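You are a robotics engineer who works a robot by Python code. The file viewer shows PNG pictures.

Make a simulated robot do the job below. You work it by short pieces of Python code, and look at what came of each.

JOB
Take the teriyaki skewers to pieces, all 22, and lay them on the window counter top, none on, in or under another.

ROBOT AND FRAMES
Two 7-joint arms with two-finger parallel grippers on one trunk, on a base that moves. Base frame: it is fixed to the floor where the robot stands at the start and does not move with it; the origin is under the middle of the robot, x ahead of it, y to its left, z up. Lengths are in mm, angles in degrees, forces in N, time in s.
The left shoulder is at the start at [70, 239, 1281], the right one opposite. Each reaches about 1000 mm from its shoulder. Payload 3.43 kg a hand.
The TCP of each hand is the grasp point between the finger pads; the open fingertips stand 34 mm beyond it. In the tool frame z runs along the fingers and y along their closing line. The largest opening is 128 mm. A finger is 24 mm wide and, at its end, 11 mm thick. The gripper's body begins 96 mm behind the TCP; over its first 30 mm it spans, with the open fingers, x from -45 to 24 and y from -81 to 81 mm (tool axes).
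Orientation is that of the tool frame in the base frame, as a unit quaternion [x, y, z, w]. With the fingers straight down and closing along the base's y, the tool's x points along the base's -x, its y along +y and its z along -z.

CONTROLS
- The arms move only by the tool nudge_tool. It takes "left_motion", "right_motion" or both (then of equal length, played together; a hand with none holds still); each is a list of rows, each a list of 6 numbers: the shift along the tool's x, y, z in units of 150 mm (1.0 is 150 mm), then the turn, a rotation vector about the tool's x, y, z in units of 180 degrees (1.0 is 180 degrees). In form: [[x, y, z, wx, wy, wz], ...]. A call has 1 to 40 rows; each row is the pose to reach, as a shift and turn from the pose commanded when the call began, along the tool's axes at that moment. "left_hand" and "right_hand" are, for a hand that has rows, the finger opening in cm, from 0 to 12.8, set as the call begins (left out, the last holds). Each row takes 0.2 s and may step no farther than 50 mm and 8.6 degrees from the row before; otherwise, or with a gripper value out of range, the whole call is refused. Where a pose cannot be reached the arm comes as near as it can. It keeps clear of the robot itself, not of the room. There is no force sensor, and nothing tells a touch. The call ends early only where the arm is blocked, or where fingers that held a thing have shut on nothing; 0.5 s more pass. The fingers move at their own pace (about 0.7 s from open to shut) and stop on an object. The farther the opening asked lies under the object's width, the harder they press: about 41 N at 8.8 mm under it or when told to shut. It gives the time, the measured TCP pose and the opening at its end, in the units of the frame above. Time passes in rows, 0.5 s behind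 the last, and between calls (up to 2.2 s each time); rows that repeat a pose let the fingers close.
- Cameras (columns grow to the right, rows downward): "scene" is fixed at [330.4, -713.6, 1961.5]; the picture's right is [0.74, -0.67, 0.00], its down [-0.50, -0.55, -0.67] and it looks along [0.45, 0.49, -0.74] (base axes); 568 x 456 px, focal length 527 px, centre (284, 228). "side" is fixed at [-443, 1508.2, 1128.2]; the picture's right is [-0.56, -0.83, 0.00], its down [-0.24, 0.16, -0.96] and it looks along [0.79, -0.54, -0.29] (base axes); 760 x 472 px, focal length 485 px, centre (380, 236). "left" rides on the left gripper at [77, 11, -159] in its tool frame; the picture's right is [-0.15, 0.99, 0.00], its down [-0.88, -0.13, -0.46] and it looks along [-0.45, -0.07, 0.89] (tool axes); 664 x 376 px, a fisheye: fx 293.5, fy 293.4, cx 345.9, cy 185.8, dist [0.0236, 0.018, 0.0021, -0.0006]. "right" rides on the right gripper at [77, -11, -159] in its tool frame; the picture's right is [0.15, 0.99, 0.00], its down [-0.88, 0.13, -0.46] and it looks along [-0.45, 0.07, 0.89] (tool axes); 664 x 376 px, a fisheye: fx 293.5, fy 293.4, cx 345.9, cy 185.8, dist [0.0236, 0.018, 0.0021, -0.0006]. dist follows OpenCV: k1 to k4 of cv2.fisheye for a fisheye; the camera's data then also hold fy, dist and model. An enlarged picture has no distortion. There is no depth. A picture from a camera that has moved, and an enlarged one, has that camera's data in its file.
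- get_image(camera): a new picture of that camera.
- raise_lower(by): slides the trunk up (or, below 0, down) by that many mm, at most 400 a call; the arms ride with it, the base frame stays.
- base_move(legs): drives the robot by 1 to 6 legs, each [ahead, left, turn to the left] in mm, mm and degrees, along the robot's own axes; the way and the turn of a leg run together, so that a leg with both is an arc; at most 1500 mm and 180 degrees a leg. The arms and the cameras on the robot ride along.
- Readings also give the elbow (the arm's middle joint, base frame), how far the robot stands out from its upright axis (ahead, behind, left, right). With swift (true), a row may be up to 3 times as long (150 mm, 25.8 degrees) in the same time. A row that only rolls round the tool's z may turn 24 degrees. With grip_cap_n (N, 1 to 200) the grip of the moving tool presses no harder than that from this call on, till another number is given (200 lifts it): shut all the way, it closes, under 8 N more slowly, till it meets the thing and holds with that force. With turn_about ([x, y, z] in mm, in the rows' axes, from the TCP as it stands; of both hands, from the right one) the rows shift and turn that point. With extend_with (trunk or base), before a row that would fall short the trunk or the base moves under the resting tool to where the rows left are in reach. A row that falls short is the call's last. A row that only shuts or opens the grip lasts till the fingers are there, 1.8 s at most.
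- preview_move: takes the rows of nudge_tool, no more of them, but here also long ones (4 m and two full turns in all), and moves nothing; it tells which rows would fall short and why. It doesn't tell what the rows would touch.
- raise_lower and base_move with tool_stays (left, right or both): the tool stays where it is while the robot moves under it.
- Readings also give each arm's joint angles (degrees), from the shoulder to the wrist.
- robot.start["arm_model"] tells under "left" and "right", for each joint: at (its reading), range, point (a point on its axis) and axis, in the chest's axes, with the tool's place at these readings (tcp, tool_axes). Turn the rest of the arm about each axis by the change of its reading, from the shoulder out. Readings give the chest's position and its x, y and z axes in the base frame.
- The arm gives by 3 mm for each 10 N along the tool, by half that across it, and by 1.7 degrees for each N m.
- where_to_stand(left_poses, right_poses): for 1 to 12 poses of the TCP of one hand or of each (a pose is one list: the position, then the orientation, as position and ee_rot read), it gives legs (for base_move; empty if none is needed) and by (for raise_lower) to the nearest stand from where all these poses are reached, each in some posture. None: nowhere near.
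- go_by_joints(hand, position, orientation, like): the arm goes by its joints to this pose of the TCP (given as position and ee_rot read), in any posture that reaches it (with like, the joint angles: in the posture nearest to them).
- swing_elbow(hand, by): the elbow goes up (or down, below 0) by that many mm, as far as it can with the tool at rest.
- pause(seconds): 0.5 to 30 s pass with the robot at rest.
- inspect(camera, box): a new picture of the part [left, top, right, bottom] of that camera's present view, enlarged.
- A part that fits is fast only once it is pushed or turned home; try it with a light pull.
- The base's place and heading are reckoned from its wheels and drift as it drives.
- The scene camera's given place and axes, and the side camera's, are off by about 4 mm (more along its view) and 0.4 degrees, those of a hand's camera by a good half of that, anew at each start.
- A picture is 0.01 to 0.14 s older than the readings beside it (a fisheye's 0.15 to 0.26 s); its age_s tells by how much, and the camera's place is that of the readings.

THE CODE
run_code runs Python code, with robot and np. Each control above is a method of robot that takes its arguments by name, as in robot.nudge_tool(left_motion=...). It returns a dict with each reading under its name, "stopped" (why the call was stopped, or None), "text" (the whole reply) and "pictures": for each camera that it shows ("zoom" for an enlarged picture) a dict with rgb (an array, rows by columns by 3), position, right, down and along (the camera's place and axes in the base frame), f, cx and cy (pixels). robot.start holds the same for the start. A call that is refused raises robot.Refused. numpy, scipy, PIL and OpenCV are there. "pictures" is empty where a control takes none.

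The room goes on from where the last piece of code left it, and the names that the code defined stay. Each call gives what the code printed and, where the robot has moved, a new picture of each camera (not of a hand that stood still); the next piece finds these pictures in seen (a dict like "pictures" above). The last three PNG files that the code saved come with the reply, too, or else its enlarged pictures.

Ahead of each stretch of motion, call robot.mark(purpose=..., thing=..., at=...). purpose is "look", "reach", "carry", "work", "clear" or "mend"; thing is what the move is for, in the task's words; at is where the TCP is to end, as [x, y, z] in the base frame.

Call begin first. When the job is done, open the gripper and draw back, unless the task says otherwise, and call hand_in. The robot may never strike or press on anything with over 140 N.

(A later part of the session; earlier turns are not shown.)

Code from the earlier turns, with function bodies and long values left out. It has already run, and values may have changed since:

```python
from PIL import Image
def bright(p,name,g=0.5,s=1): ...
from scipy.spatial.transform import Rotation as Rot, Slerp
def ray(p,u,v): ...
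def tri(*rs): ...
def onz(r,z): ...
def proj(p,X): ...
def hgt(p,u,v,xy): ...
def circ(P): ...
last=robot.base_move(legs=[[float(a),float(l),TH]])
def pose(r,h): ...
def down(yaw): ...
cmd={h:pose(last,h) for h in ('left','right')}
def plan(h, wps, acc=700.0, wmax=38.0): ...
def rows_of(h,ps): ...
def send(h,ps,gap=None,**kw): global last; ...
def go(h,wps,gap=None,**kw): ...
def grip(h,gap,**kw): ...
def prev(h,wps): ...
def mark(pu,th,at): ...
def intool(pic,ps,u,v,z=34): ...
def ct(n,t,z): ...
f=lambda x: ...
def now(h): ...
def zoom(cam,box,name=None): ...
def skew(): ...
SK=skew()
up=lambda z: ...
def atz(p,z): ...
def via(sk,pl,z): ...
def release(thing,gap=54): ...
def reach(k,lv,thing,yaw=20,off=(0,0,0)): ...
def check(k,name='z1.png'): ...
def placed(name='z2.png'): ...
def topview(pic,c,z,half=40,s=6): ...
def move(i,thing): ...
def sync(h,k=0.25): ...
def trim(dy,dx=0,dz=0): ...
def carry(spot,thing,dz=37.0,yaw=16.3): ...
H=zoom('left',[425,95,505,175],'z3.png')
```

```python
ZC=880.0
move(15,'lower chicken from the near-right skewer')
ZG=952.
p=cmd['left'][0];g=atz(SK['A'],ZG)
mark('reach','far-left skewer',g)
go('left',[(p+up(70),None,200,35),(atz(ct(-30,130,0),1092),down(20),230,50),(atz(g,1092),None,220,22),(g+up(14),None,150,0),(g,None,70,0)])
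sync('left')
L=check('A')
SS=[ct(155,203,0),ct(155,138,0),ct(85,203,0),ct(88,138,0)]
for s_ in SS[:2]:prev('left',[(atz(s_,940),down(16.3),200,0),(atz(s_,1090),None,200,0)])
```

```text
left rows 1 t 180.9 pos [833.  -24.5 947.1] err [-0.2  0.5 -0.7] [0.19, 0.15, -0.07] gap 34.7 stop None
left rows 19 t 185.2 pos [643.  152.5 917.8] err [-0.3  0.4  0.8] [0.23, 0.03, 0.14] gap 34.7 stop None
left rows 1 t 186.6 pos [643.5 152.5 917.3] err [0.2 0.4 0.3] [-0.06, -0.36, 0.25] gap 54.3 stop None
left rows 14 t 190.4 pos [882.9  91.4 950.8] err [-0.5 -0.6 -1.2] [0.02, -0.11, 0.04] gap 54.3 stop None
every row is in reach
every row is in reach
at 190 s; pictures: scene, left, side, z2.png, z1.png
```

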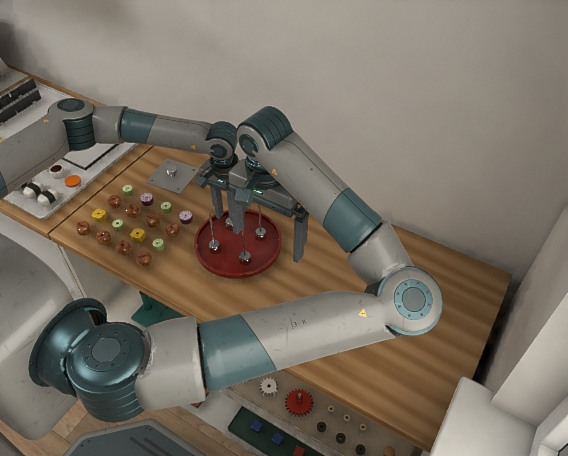

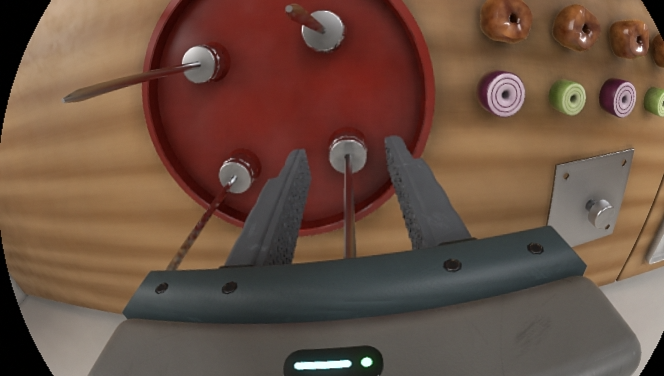

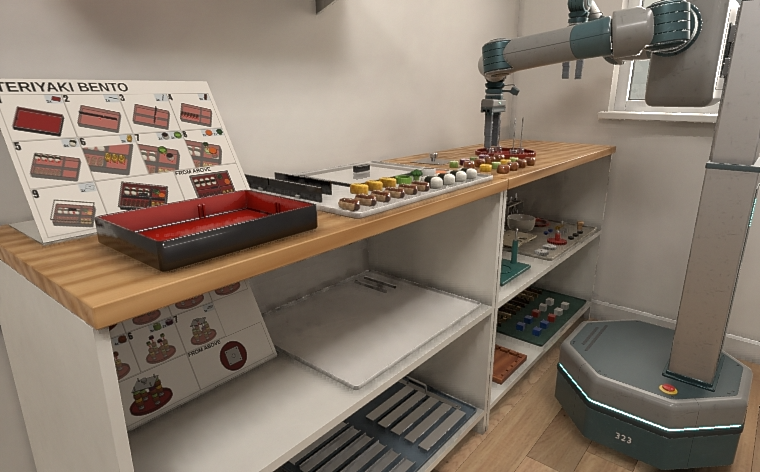

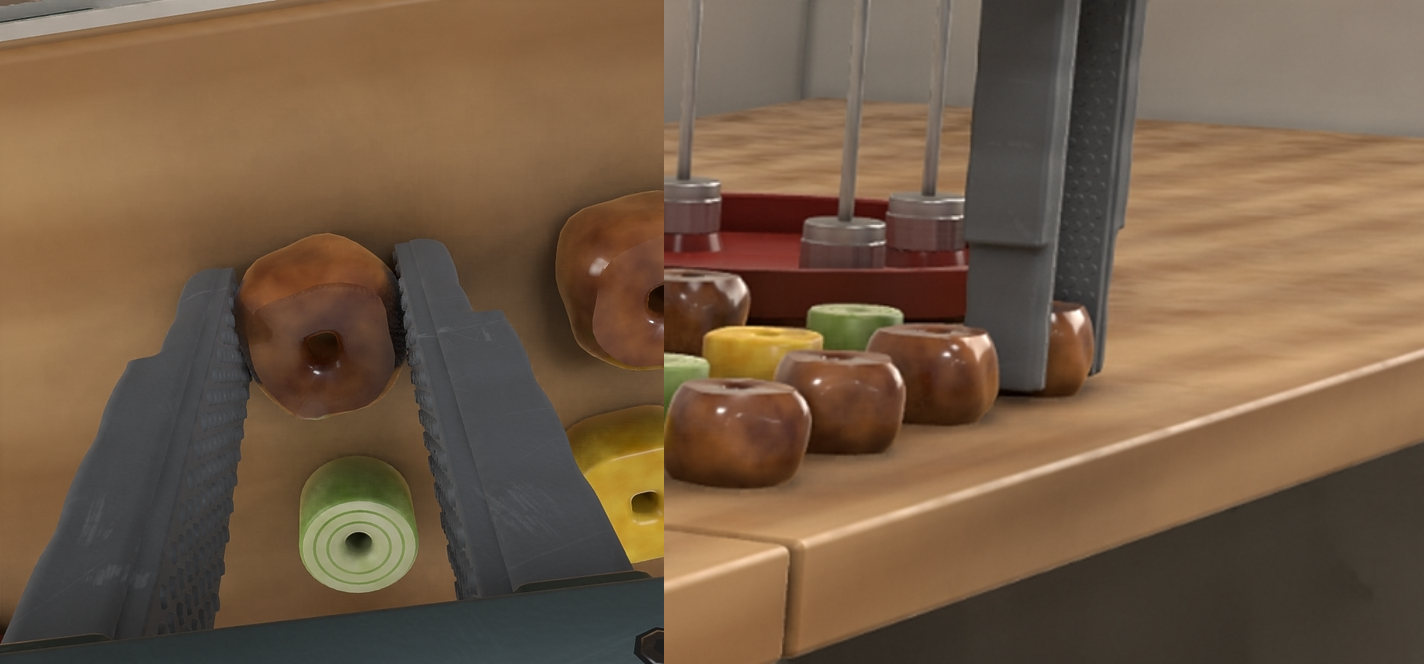

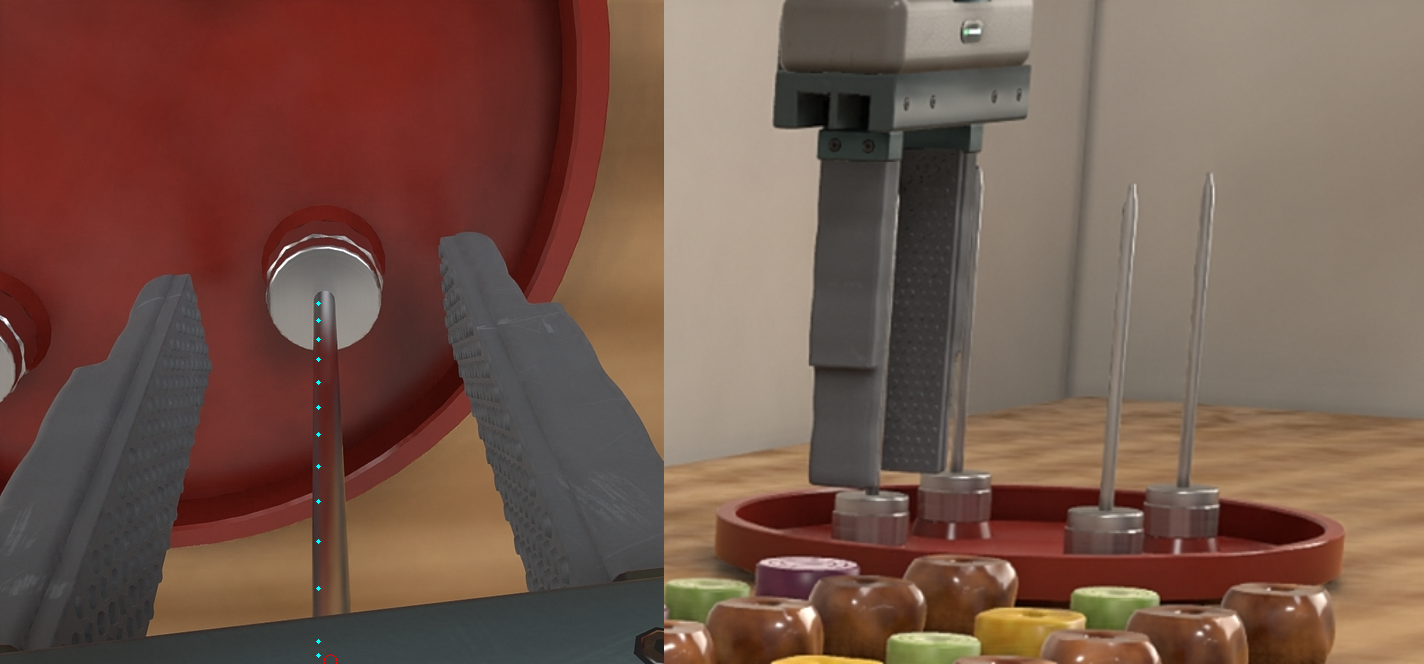

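```python
Sa=zoom('side',[472,115,542,165]);Ca=zoom('scene',[190,195,290,280]);La=L
grip('left',0,grip_cap_n=200)
p=cmd['left'][0]
mark('work','far-left skewer',p+up(5))
go('left',[(p+up(5),None,15,0)])
L=check('A')
Sb=zoom('side',[472,115,542,165]);Cb=zoom('scene',[190,195,290,280])
Image.fromarray(np.hstack([Sa['rgb'],Sb['rgb']])).save('z2.png')
```

```text
left rows 1 t 191.2 pos [882.8  91.9 950.8] err [-0.5  0.1 -0.9] [0.02, -0.1, 0.03] gap 4.1 stop None
left rows 2 t 191.9 pos [882.8  91.9 950.8] err [-0.5  0.1 -5.9] [-0.0, 0.01, 0.03] gap 4.1 stop None
at 192 s; pictures: scene, left, side, z1.png, z2.png
```

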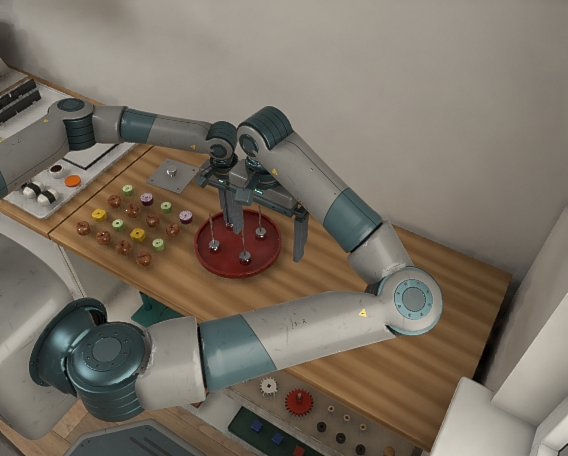

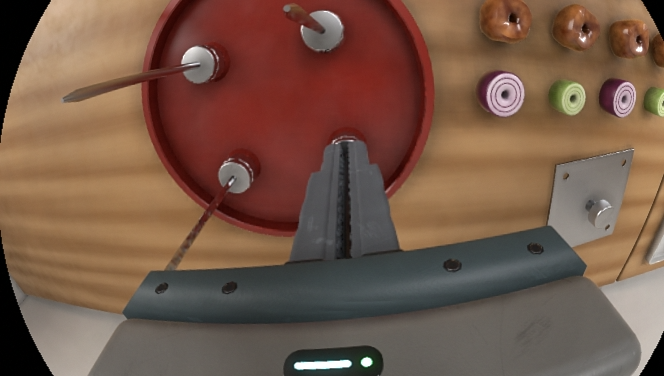

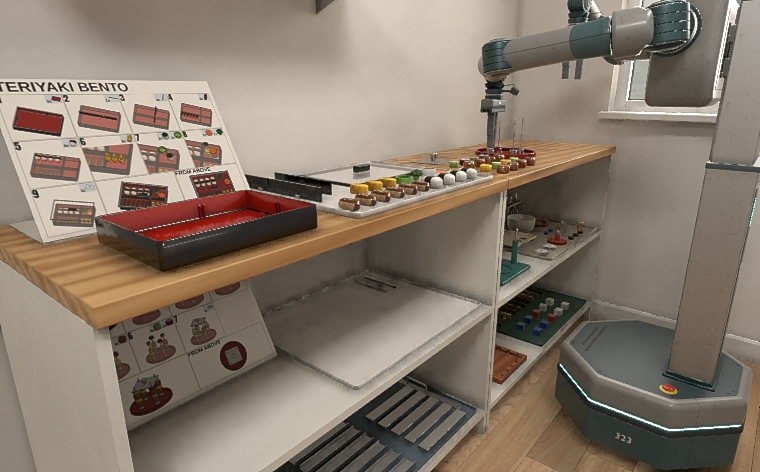

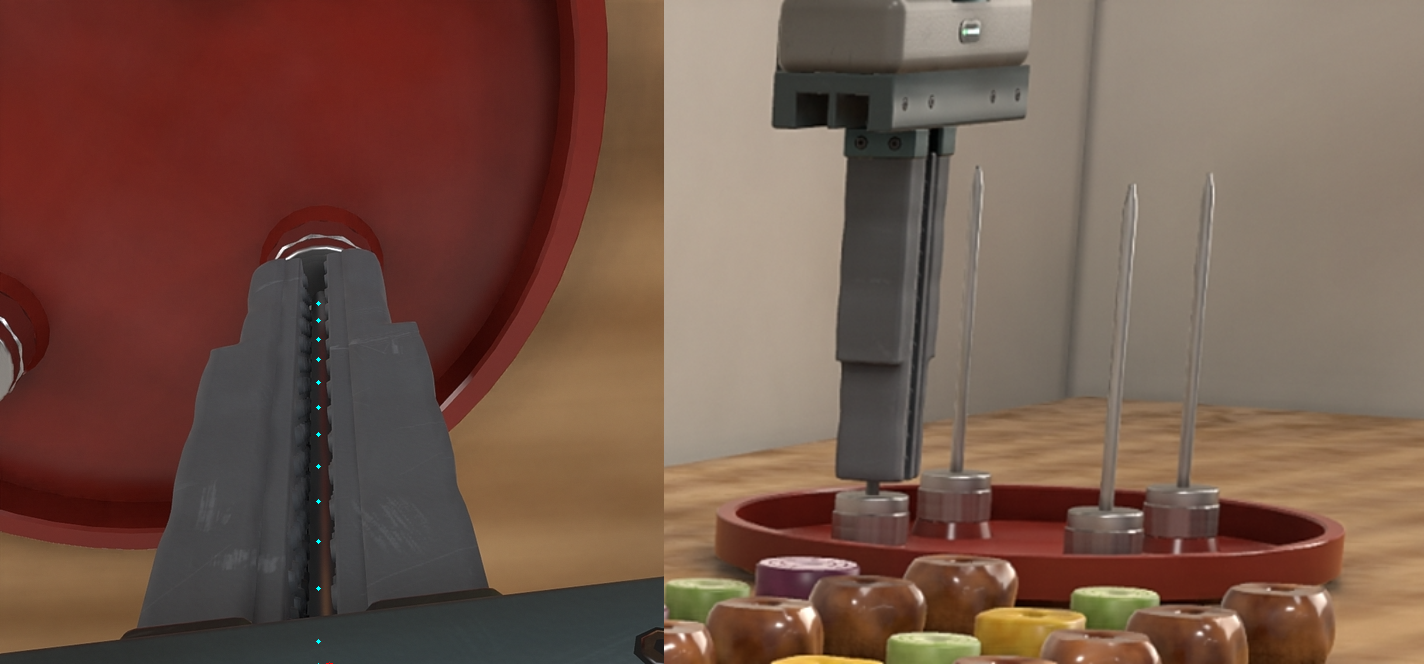

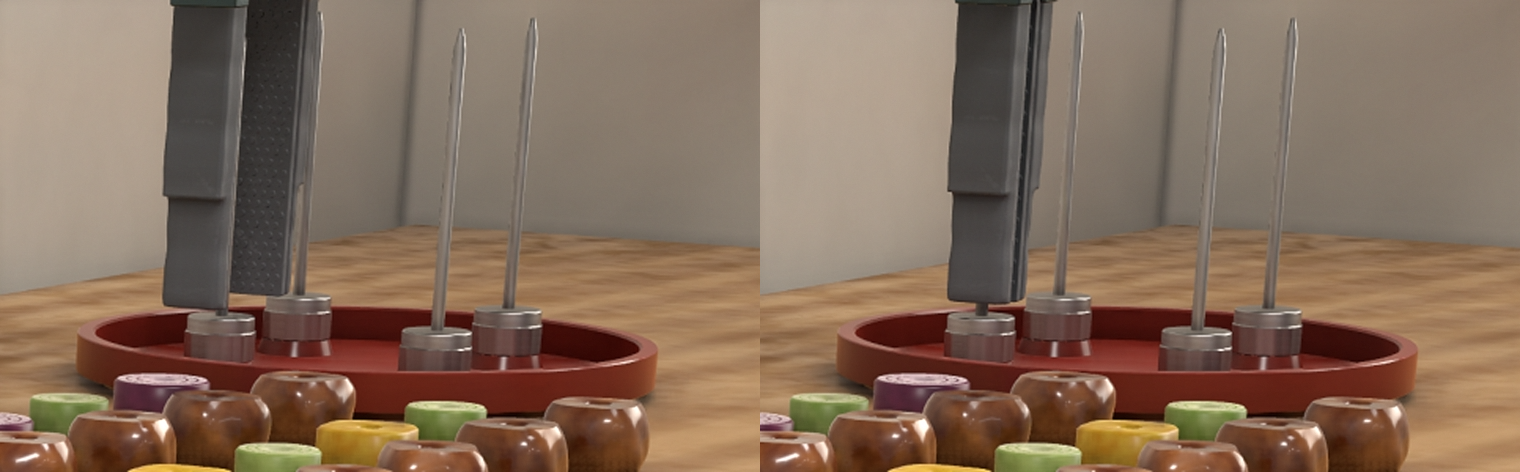

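```python
p=cmd['left'][0]
print(now('left')[0])
mark('work','far-left skewer',p+up(4))
go('left',[(p+up(4),None,12,0)])
L=check('A');print(now('left')[0])
Sb=zoom('side',[472,115,542,165]);Cb=zoom('scene',[190,195,290,280])
Image.fromarray(np.hstack([Sa['rgb'],Sb['rgb']])).save('z2.png')
Image.fromarray(np.hstack([Ca['rgb'],Cb['rgb']])).save('z3.png')
```

```text
[883.   90.6 949.1]
left rows 2 t 192.7 pos [884.6  91.1 952.8] err [ 1.3 -0.8 -7.9] [0.73, -0.2, 0.03] gap 4.1 stop None
[884.   91.1 952.1]
at 193 s; pictures: scene, side, z1.png, z2.png, z3.png
```

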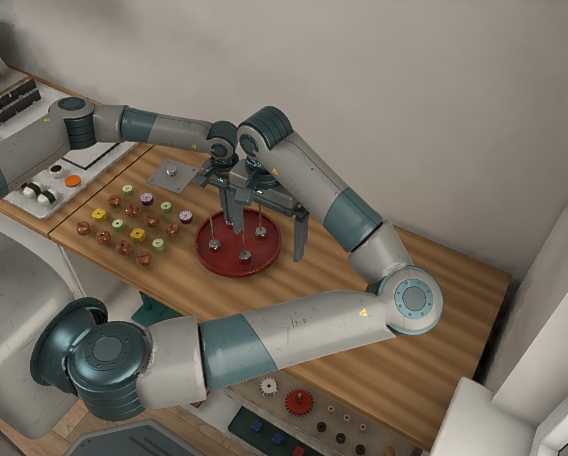

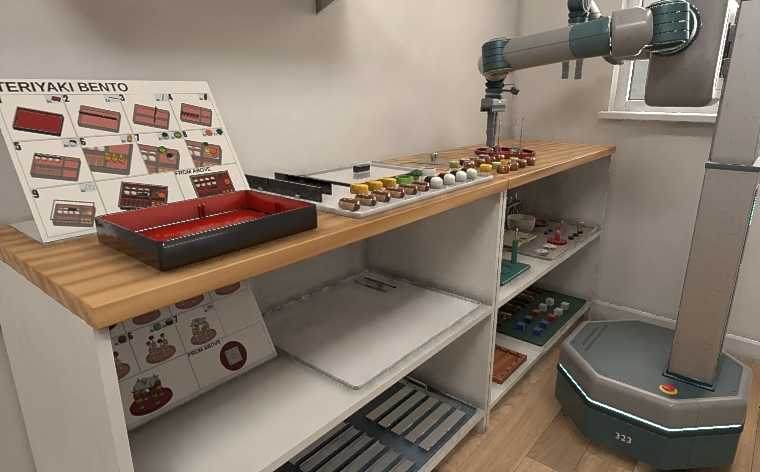

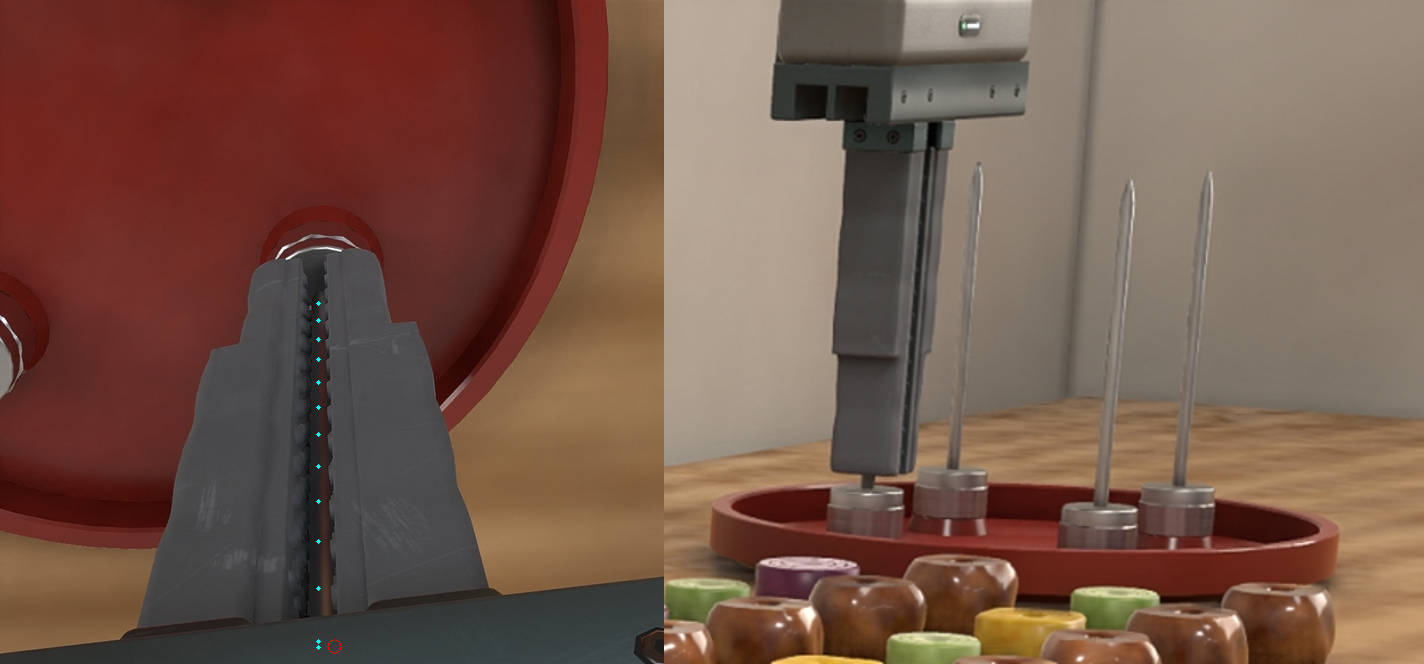

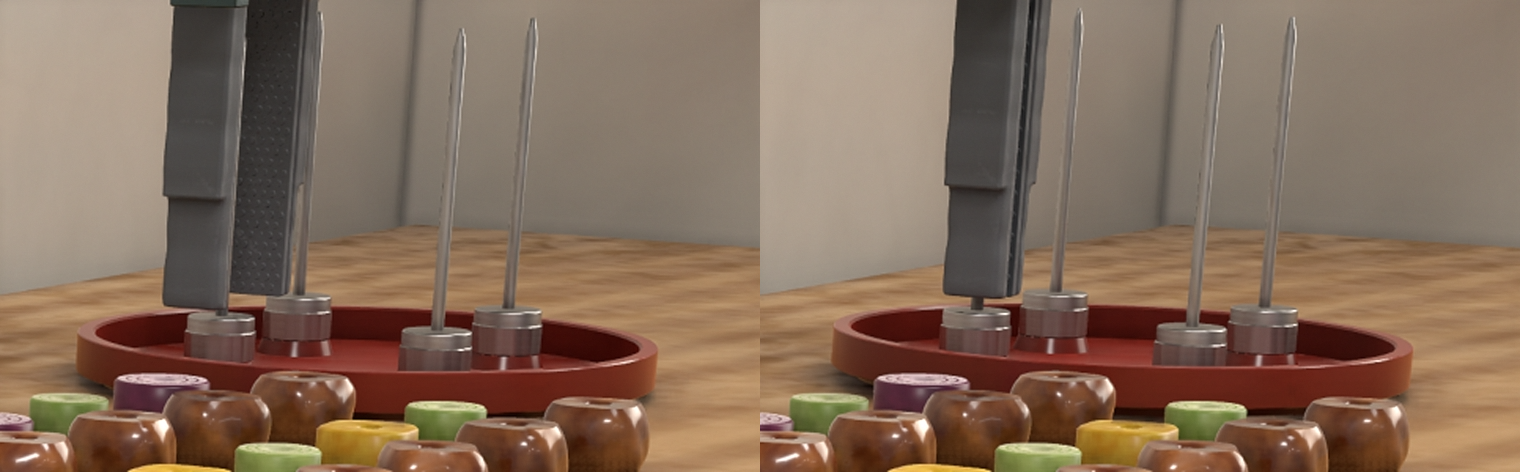

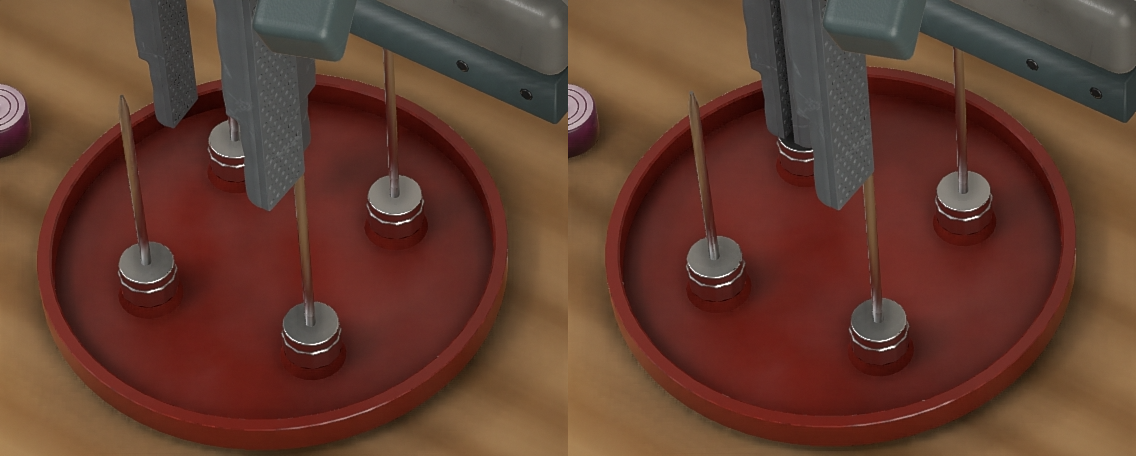

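```python
p,R=cmd['left']
mark('work','far-left skewer',p-up(8))
go('left',[(p-up(8),None,20,0)])
H0=zoom('left',[315,115,380,175])
def twist(deg,dz=0,step=18.,h='left'):
    p,R=cmd[h];n=int(np.ceil(abs(deg)/step))+1
    w=np.ones(n);w[0]=w[-1]=0.5;fs=np.cumsum(w)/w.sum()
    return [(p+up(dz*f),Rot.from_euler('z',deg*f,degrees=True)*R) for f in fs]
send('left',twist(34,0.3,12))
H1=zoom('left',[315,115,380,175])
Image.fromarray(np.hstack([H0['rgb'],H1['rgb']])).save('z1.png')
Sb=zoom('side',[472,115,542,165]);Cb=zoom('scene',[190,195,290,280])
Image.fromarray(np.hstack([Sa['rgb'],Sb['rgb']])).save('z2.png')
Image.fromarray(np.hstack([Ca['rgb'],Cb['rgb']])).save('z3.png')
print(last['text'])
```

```text
left rows 2 t 193.4 pos [885.4  92.9 949.3] err [ 2.1  1.1 -3.4] [0.02, -0.1, 0.03] gap 4.1 stop None
left rows 4 t 194.7 pos [884.5  91.2 950.7] err [ 1.2 -0.6 -2.3] [-0.06, 0.11, 0.1] gap 4.6 stop None
clock: 194.7
left_position: [884.5, 91.2, 950.7]
left_ee_rot: [-0.455, 0.891, 0.0, -0.001]
left_finger_gap: 4.6
left_joint angles: [80.9, 12.9, -90.0, 79.0, -98.4, 86.0, -75.1]
left_elbow: [640.9, 330.8, 1214.3]
right_position: [763.5, -200.4, 1200.8]
right_ee_rot: [-0.136, 0.991, 0.001, -0.002]
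right_finger_gap: 127.9
right_joint angles: [87.5, 47.0, -58.0, 125.5, -73.1, 115.2, -98.2]
right_elbow: [765.1, -502.8, 1289.0]
left joints allow a turn about the tool's z of: [90.0, -250.0]
trunk travel left (down, up): [-765.0, 175.0]
robot x, y, heading: [249.9, -90.0, 15.5]
stands out: [719.0, 299.0, 371.0, 618.0]
chest position: [258.7, -91.2, 1282.8]
chest axes: [[0.9633, 0.2684, -0.0056], [-0.2684, 0.9633, 0.0013], [0.0057, 0.0003, 1.0]]
at 195 s; pictures: scene, left, side, z1.png, z2.png, z3.png
```

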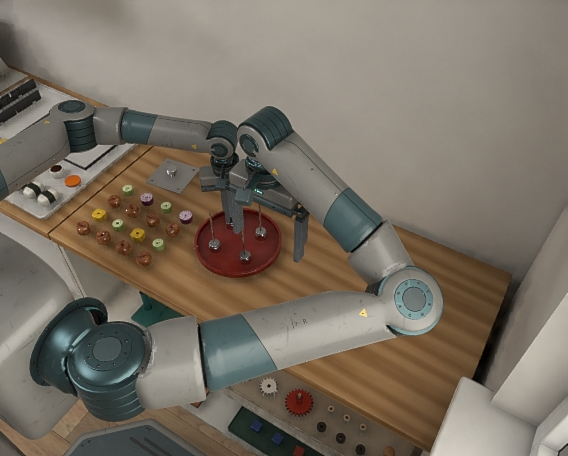

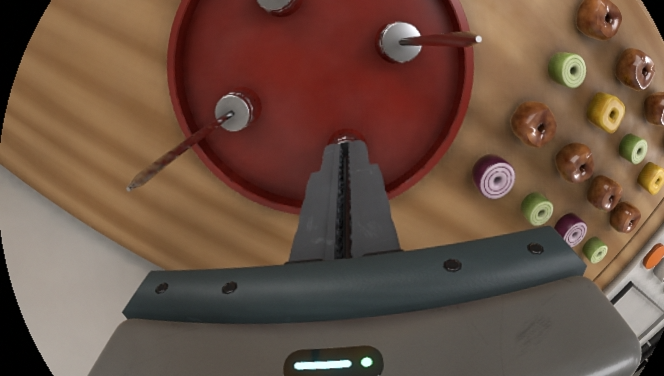

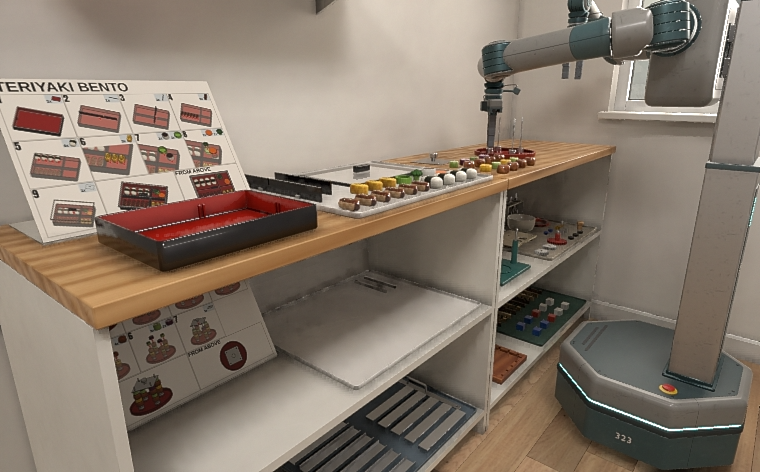

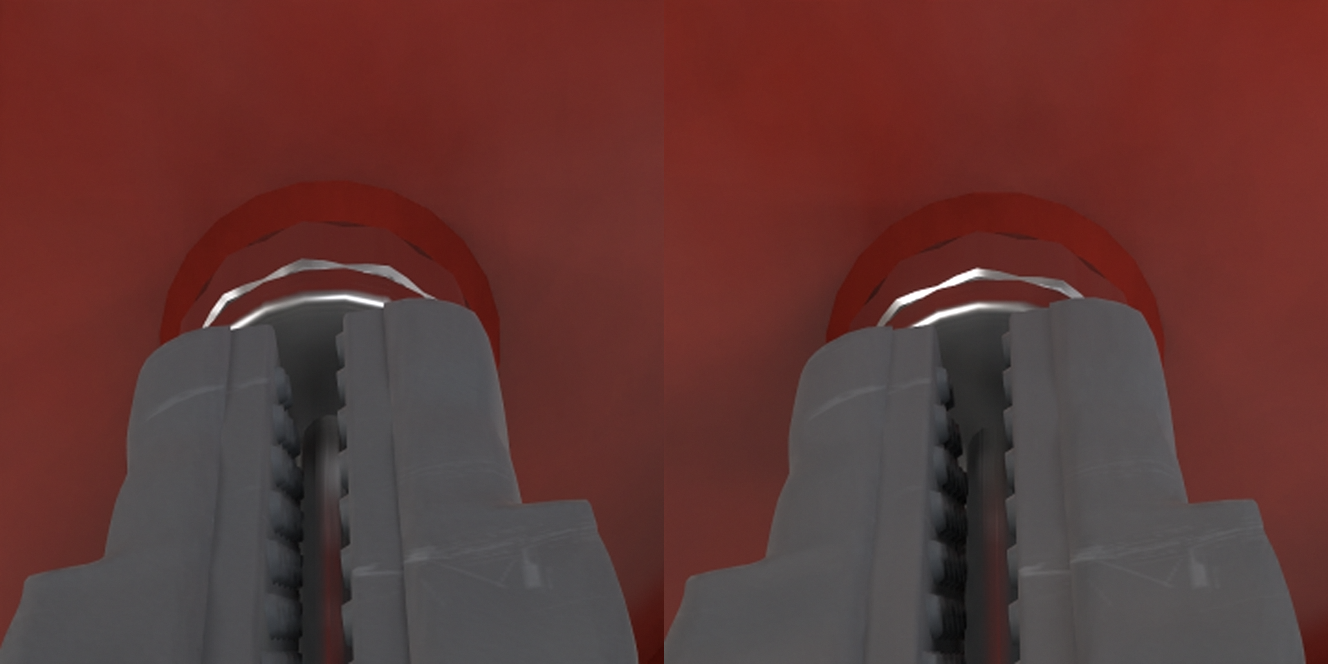

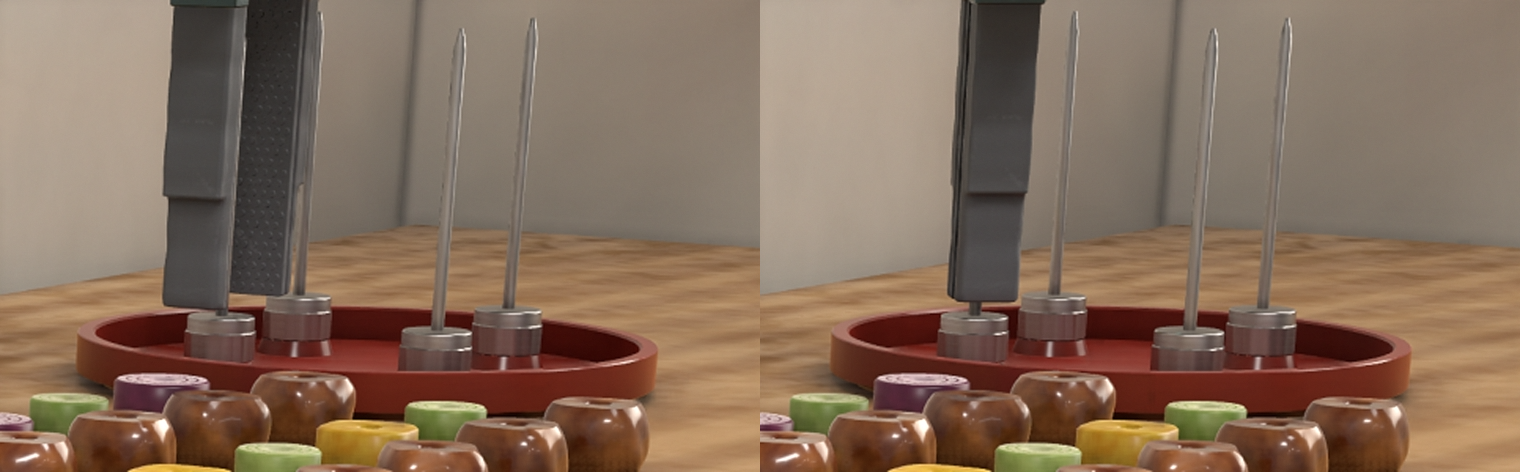

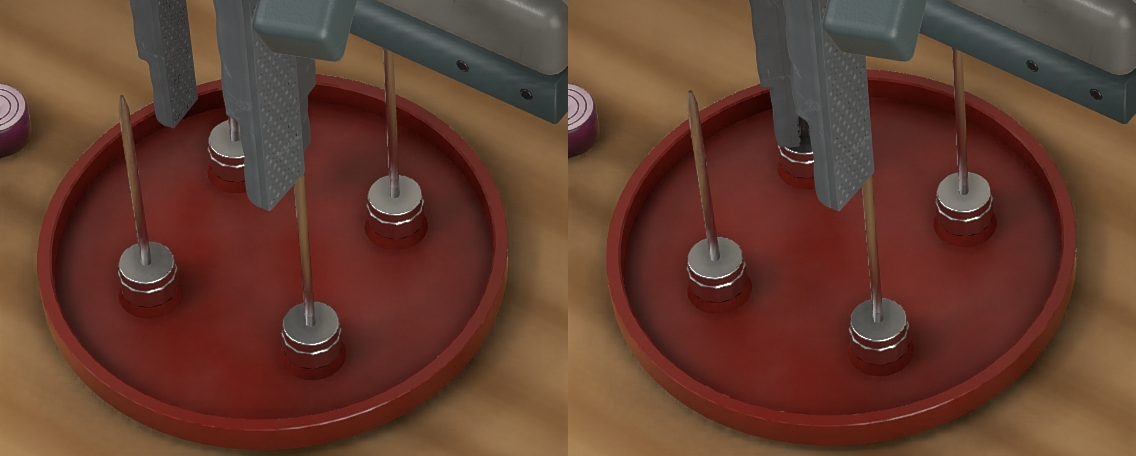

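```python
P_=np.array([onz(ray(H,*uv),904) for uv in [(180,435),(165,378),(178,315),(228,258),(300,226),(372,230)]]);c,r_,_=circ(P_);print(c,r_,np.degrees(np.unwrap(np.arctan2(*(P_[:,:2]-c).T[::-1]))))
mark('work','far-left skewer',cmd['left'][0])
send('left',twist(15,0.1,12))
H2=zoom('left',[315,115,380,175])
Image.fromarray(np.hstack([H1['rgb'],H2['rgb']])).save('z1.png')
```

```text
[800.1  61.3] 14.32897484582438 [ -40.6  -69.   -96.8 -126.5 -157.7 -188.5]
left rows 3 t 195.9 pos [884.4  91.  950.8] err [ 1.1 -0.8 -2.3] [-0.33, 0.07, -0.03] gap 4.7 stop None
at 196 s; pictures: scene, left, side, z1.png
```

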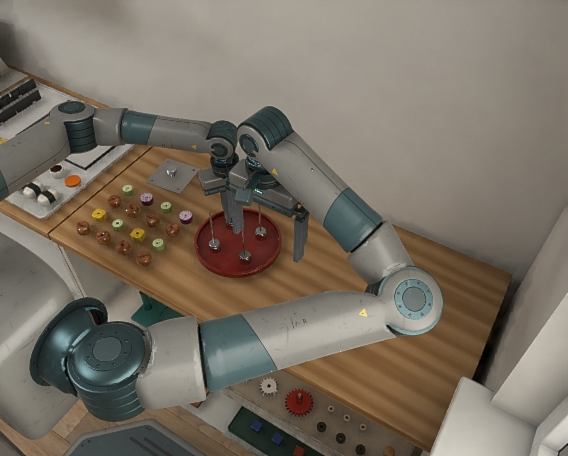

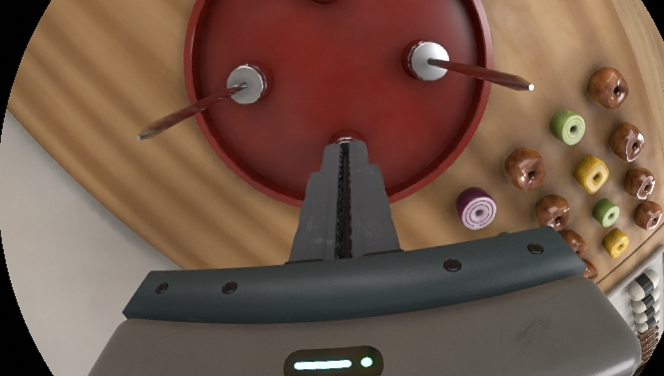

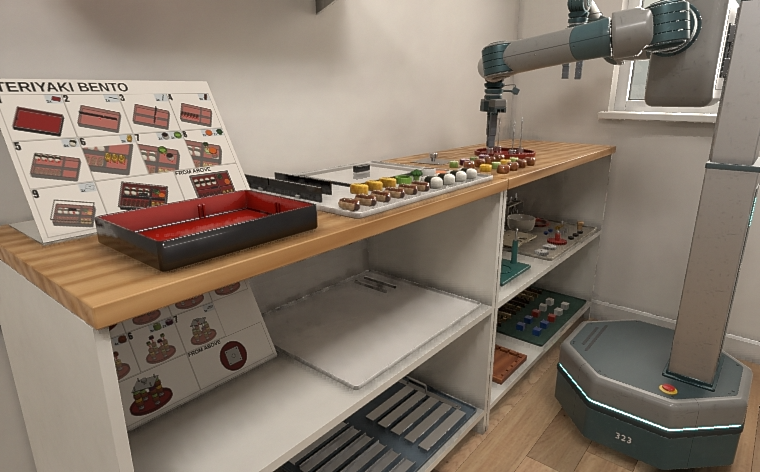

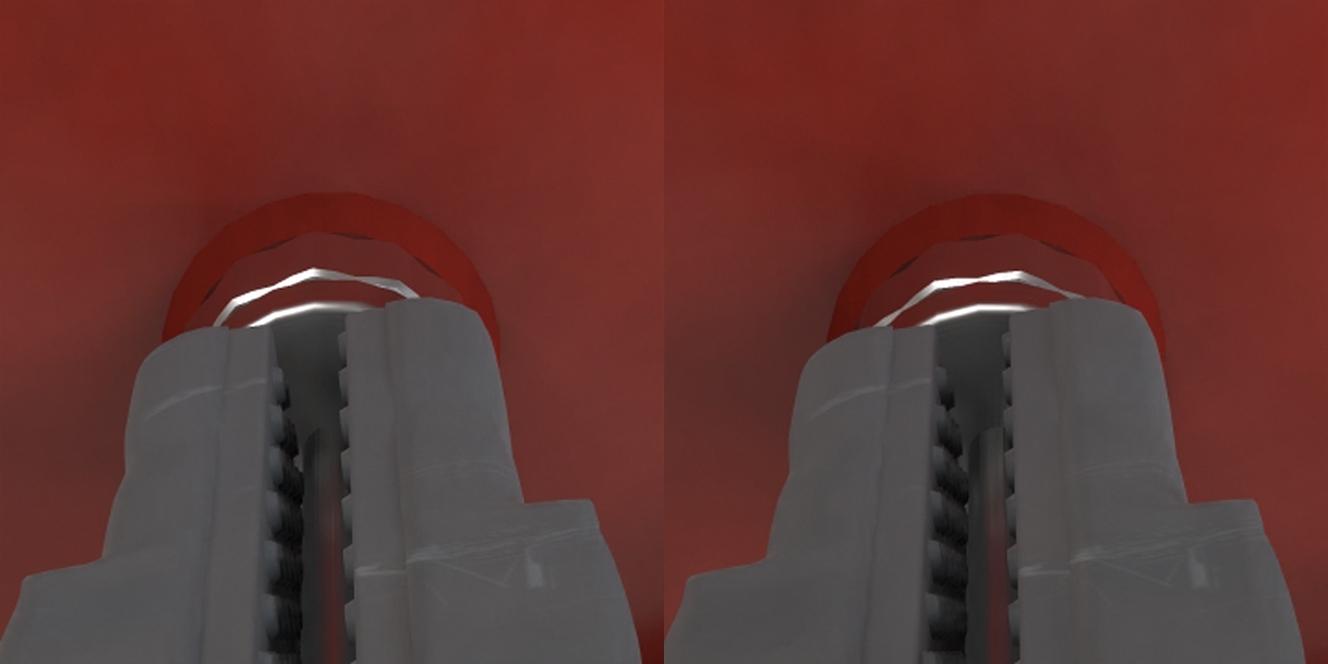

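```python
p,R=cmd['left'];print(p)
g=np.array([p[0]+0.8,p[1],938.0])
mark('reach','hub of the far-left skewer',g)
send('left',[(p,R),(p+(g-p)*0.3,R),(p+(g-p)*0.75,R),(g,R)],gap=42)
print(now('left')[0])
L=check('A')
H0=zoom('left',[310,120,385,195],'z2.png')
S=zoom('side',[472,105,522,160],'z3.png')
```

```text
[883.3  91.8 953.1]
left rows 4 t 197.4 pos [884.1  92.6 938.6] err [0.  0.8 0.6] [-0.24, 0.13, -0.03] gap 41.4 stop None
[884.3  91.9 938. ]
at 197 s; pictures: scene, left, side, z1.png, z2.png, z3.png
```

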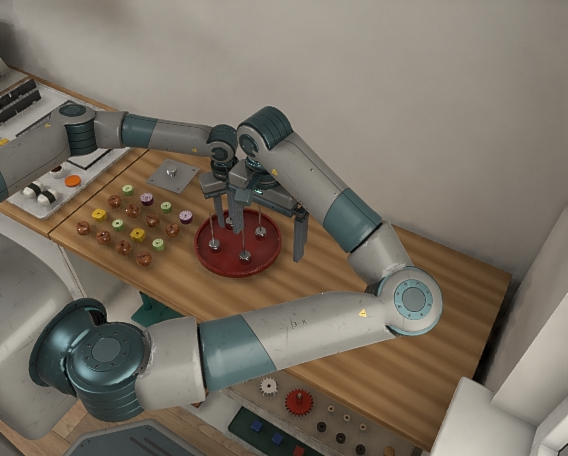

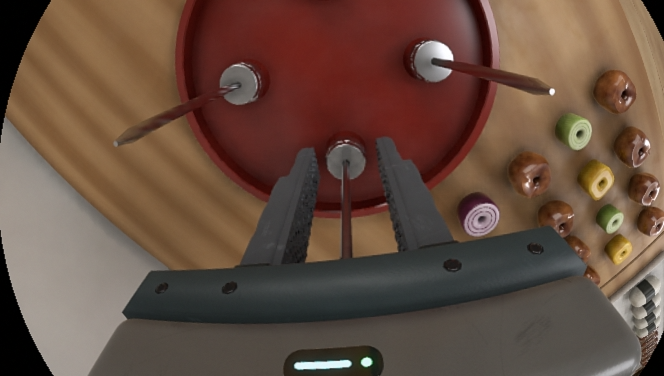

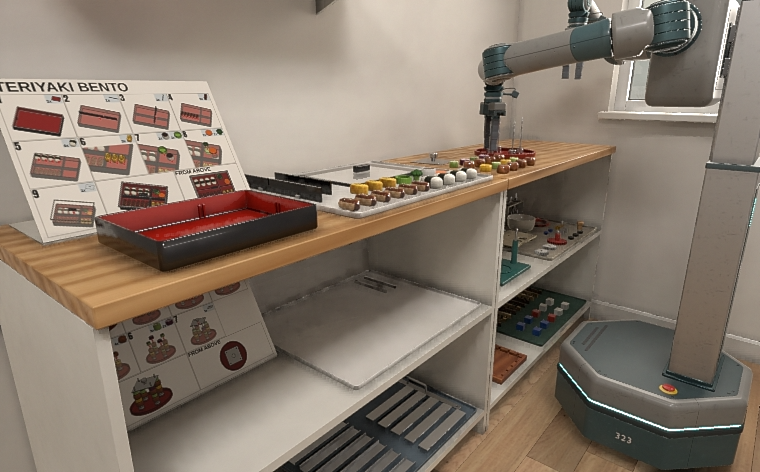

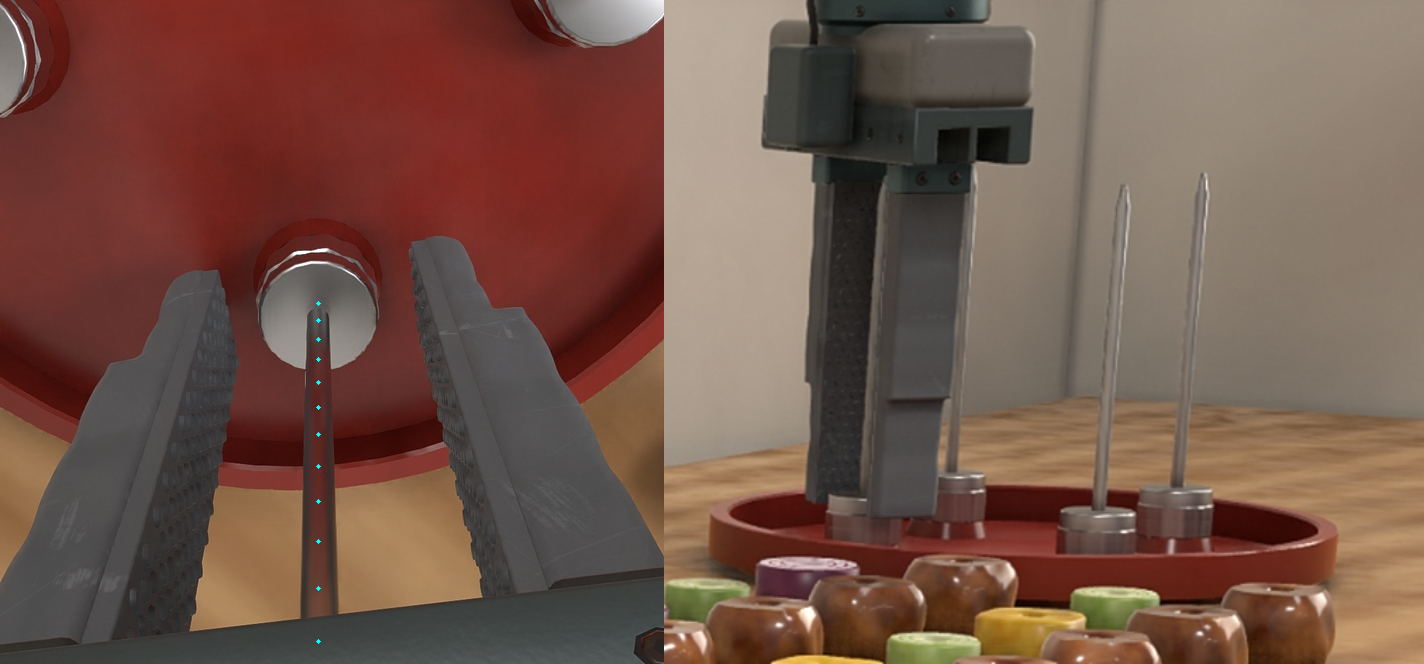

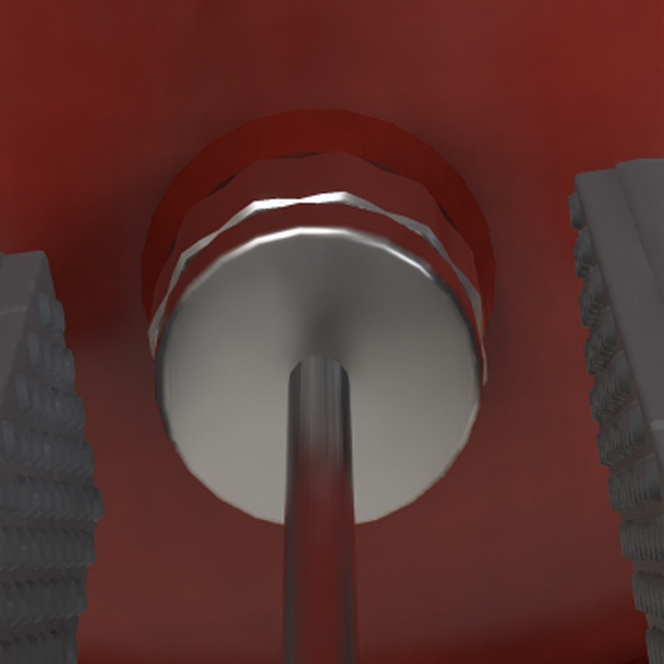

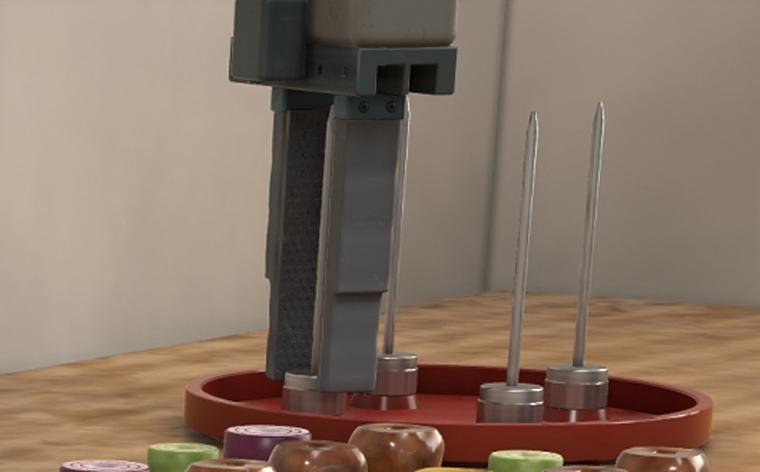

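```python
p,R=cmd['left']
mark('reach','hub of the far-left skewer',p-up(4))
trim(-0.3,0,4)
grip('left',0)
H0=zoom('left',[310,120,385,195]);Ca=zoom('scene',[190,195,290,280]);Sa=zoom('side',[472,105,542,165])
mark('work','far-left skewer',cmd['left'][0])
send('left',twist(15,0.1,6))
H1=zoom('left',[310,120,385,195])
Image.fromarray(np.hstack([H0['rgb'],H1['rgb']])).save('z1.png')
Sb=zoom('side',[472,105,542,165]);Cb=zoom('scene',[190,195,290,280])
Image.fromarray(np.hstack([Sa['rgb'],Sb['rgb']])).save('z2.png')
Image.fromarray(np.hstack([Ca['rgb'],Cb['rgb']])).save('z3.png')
```

```text
left rows 1 t 198.1 pos [885.5  92.  935.1] err [1.1 0.3 1.1] [-0.08, 0.1, -0.03] gap 41.4 stop None
left rows 1 t 198.6 pos [885.7  92.  935. ] err [1.3 0.3 1. ] [-0.17, 0.04, -0.03] gap 26.5 stop None
left rows 4 t 199.9 pos [884.6  91.8 935.4] err [0.2 0.1 1.3] [-0.18, 0.01, -0.58] gap 26.3 stop None
at 200 s; pictures: scene, left, side, z1.png, z2.png, z3.png
```

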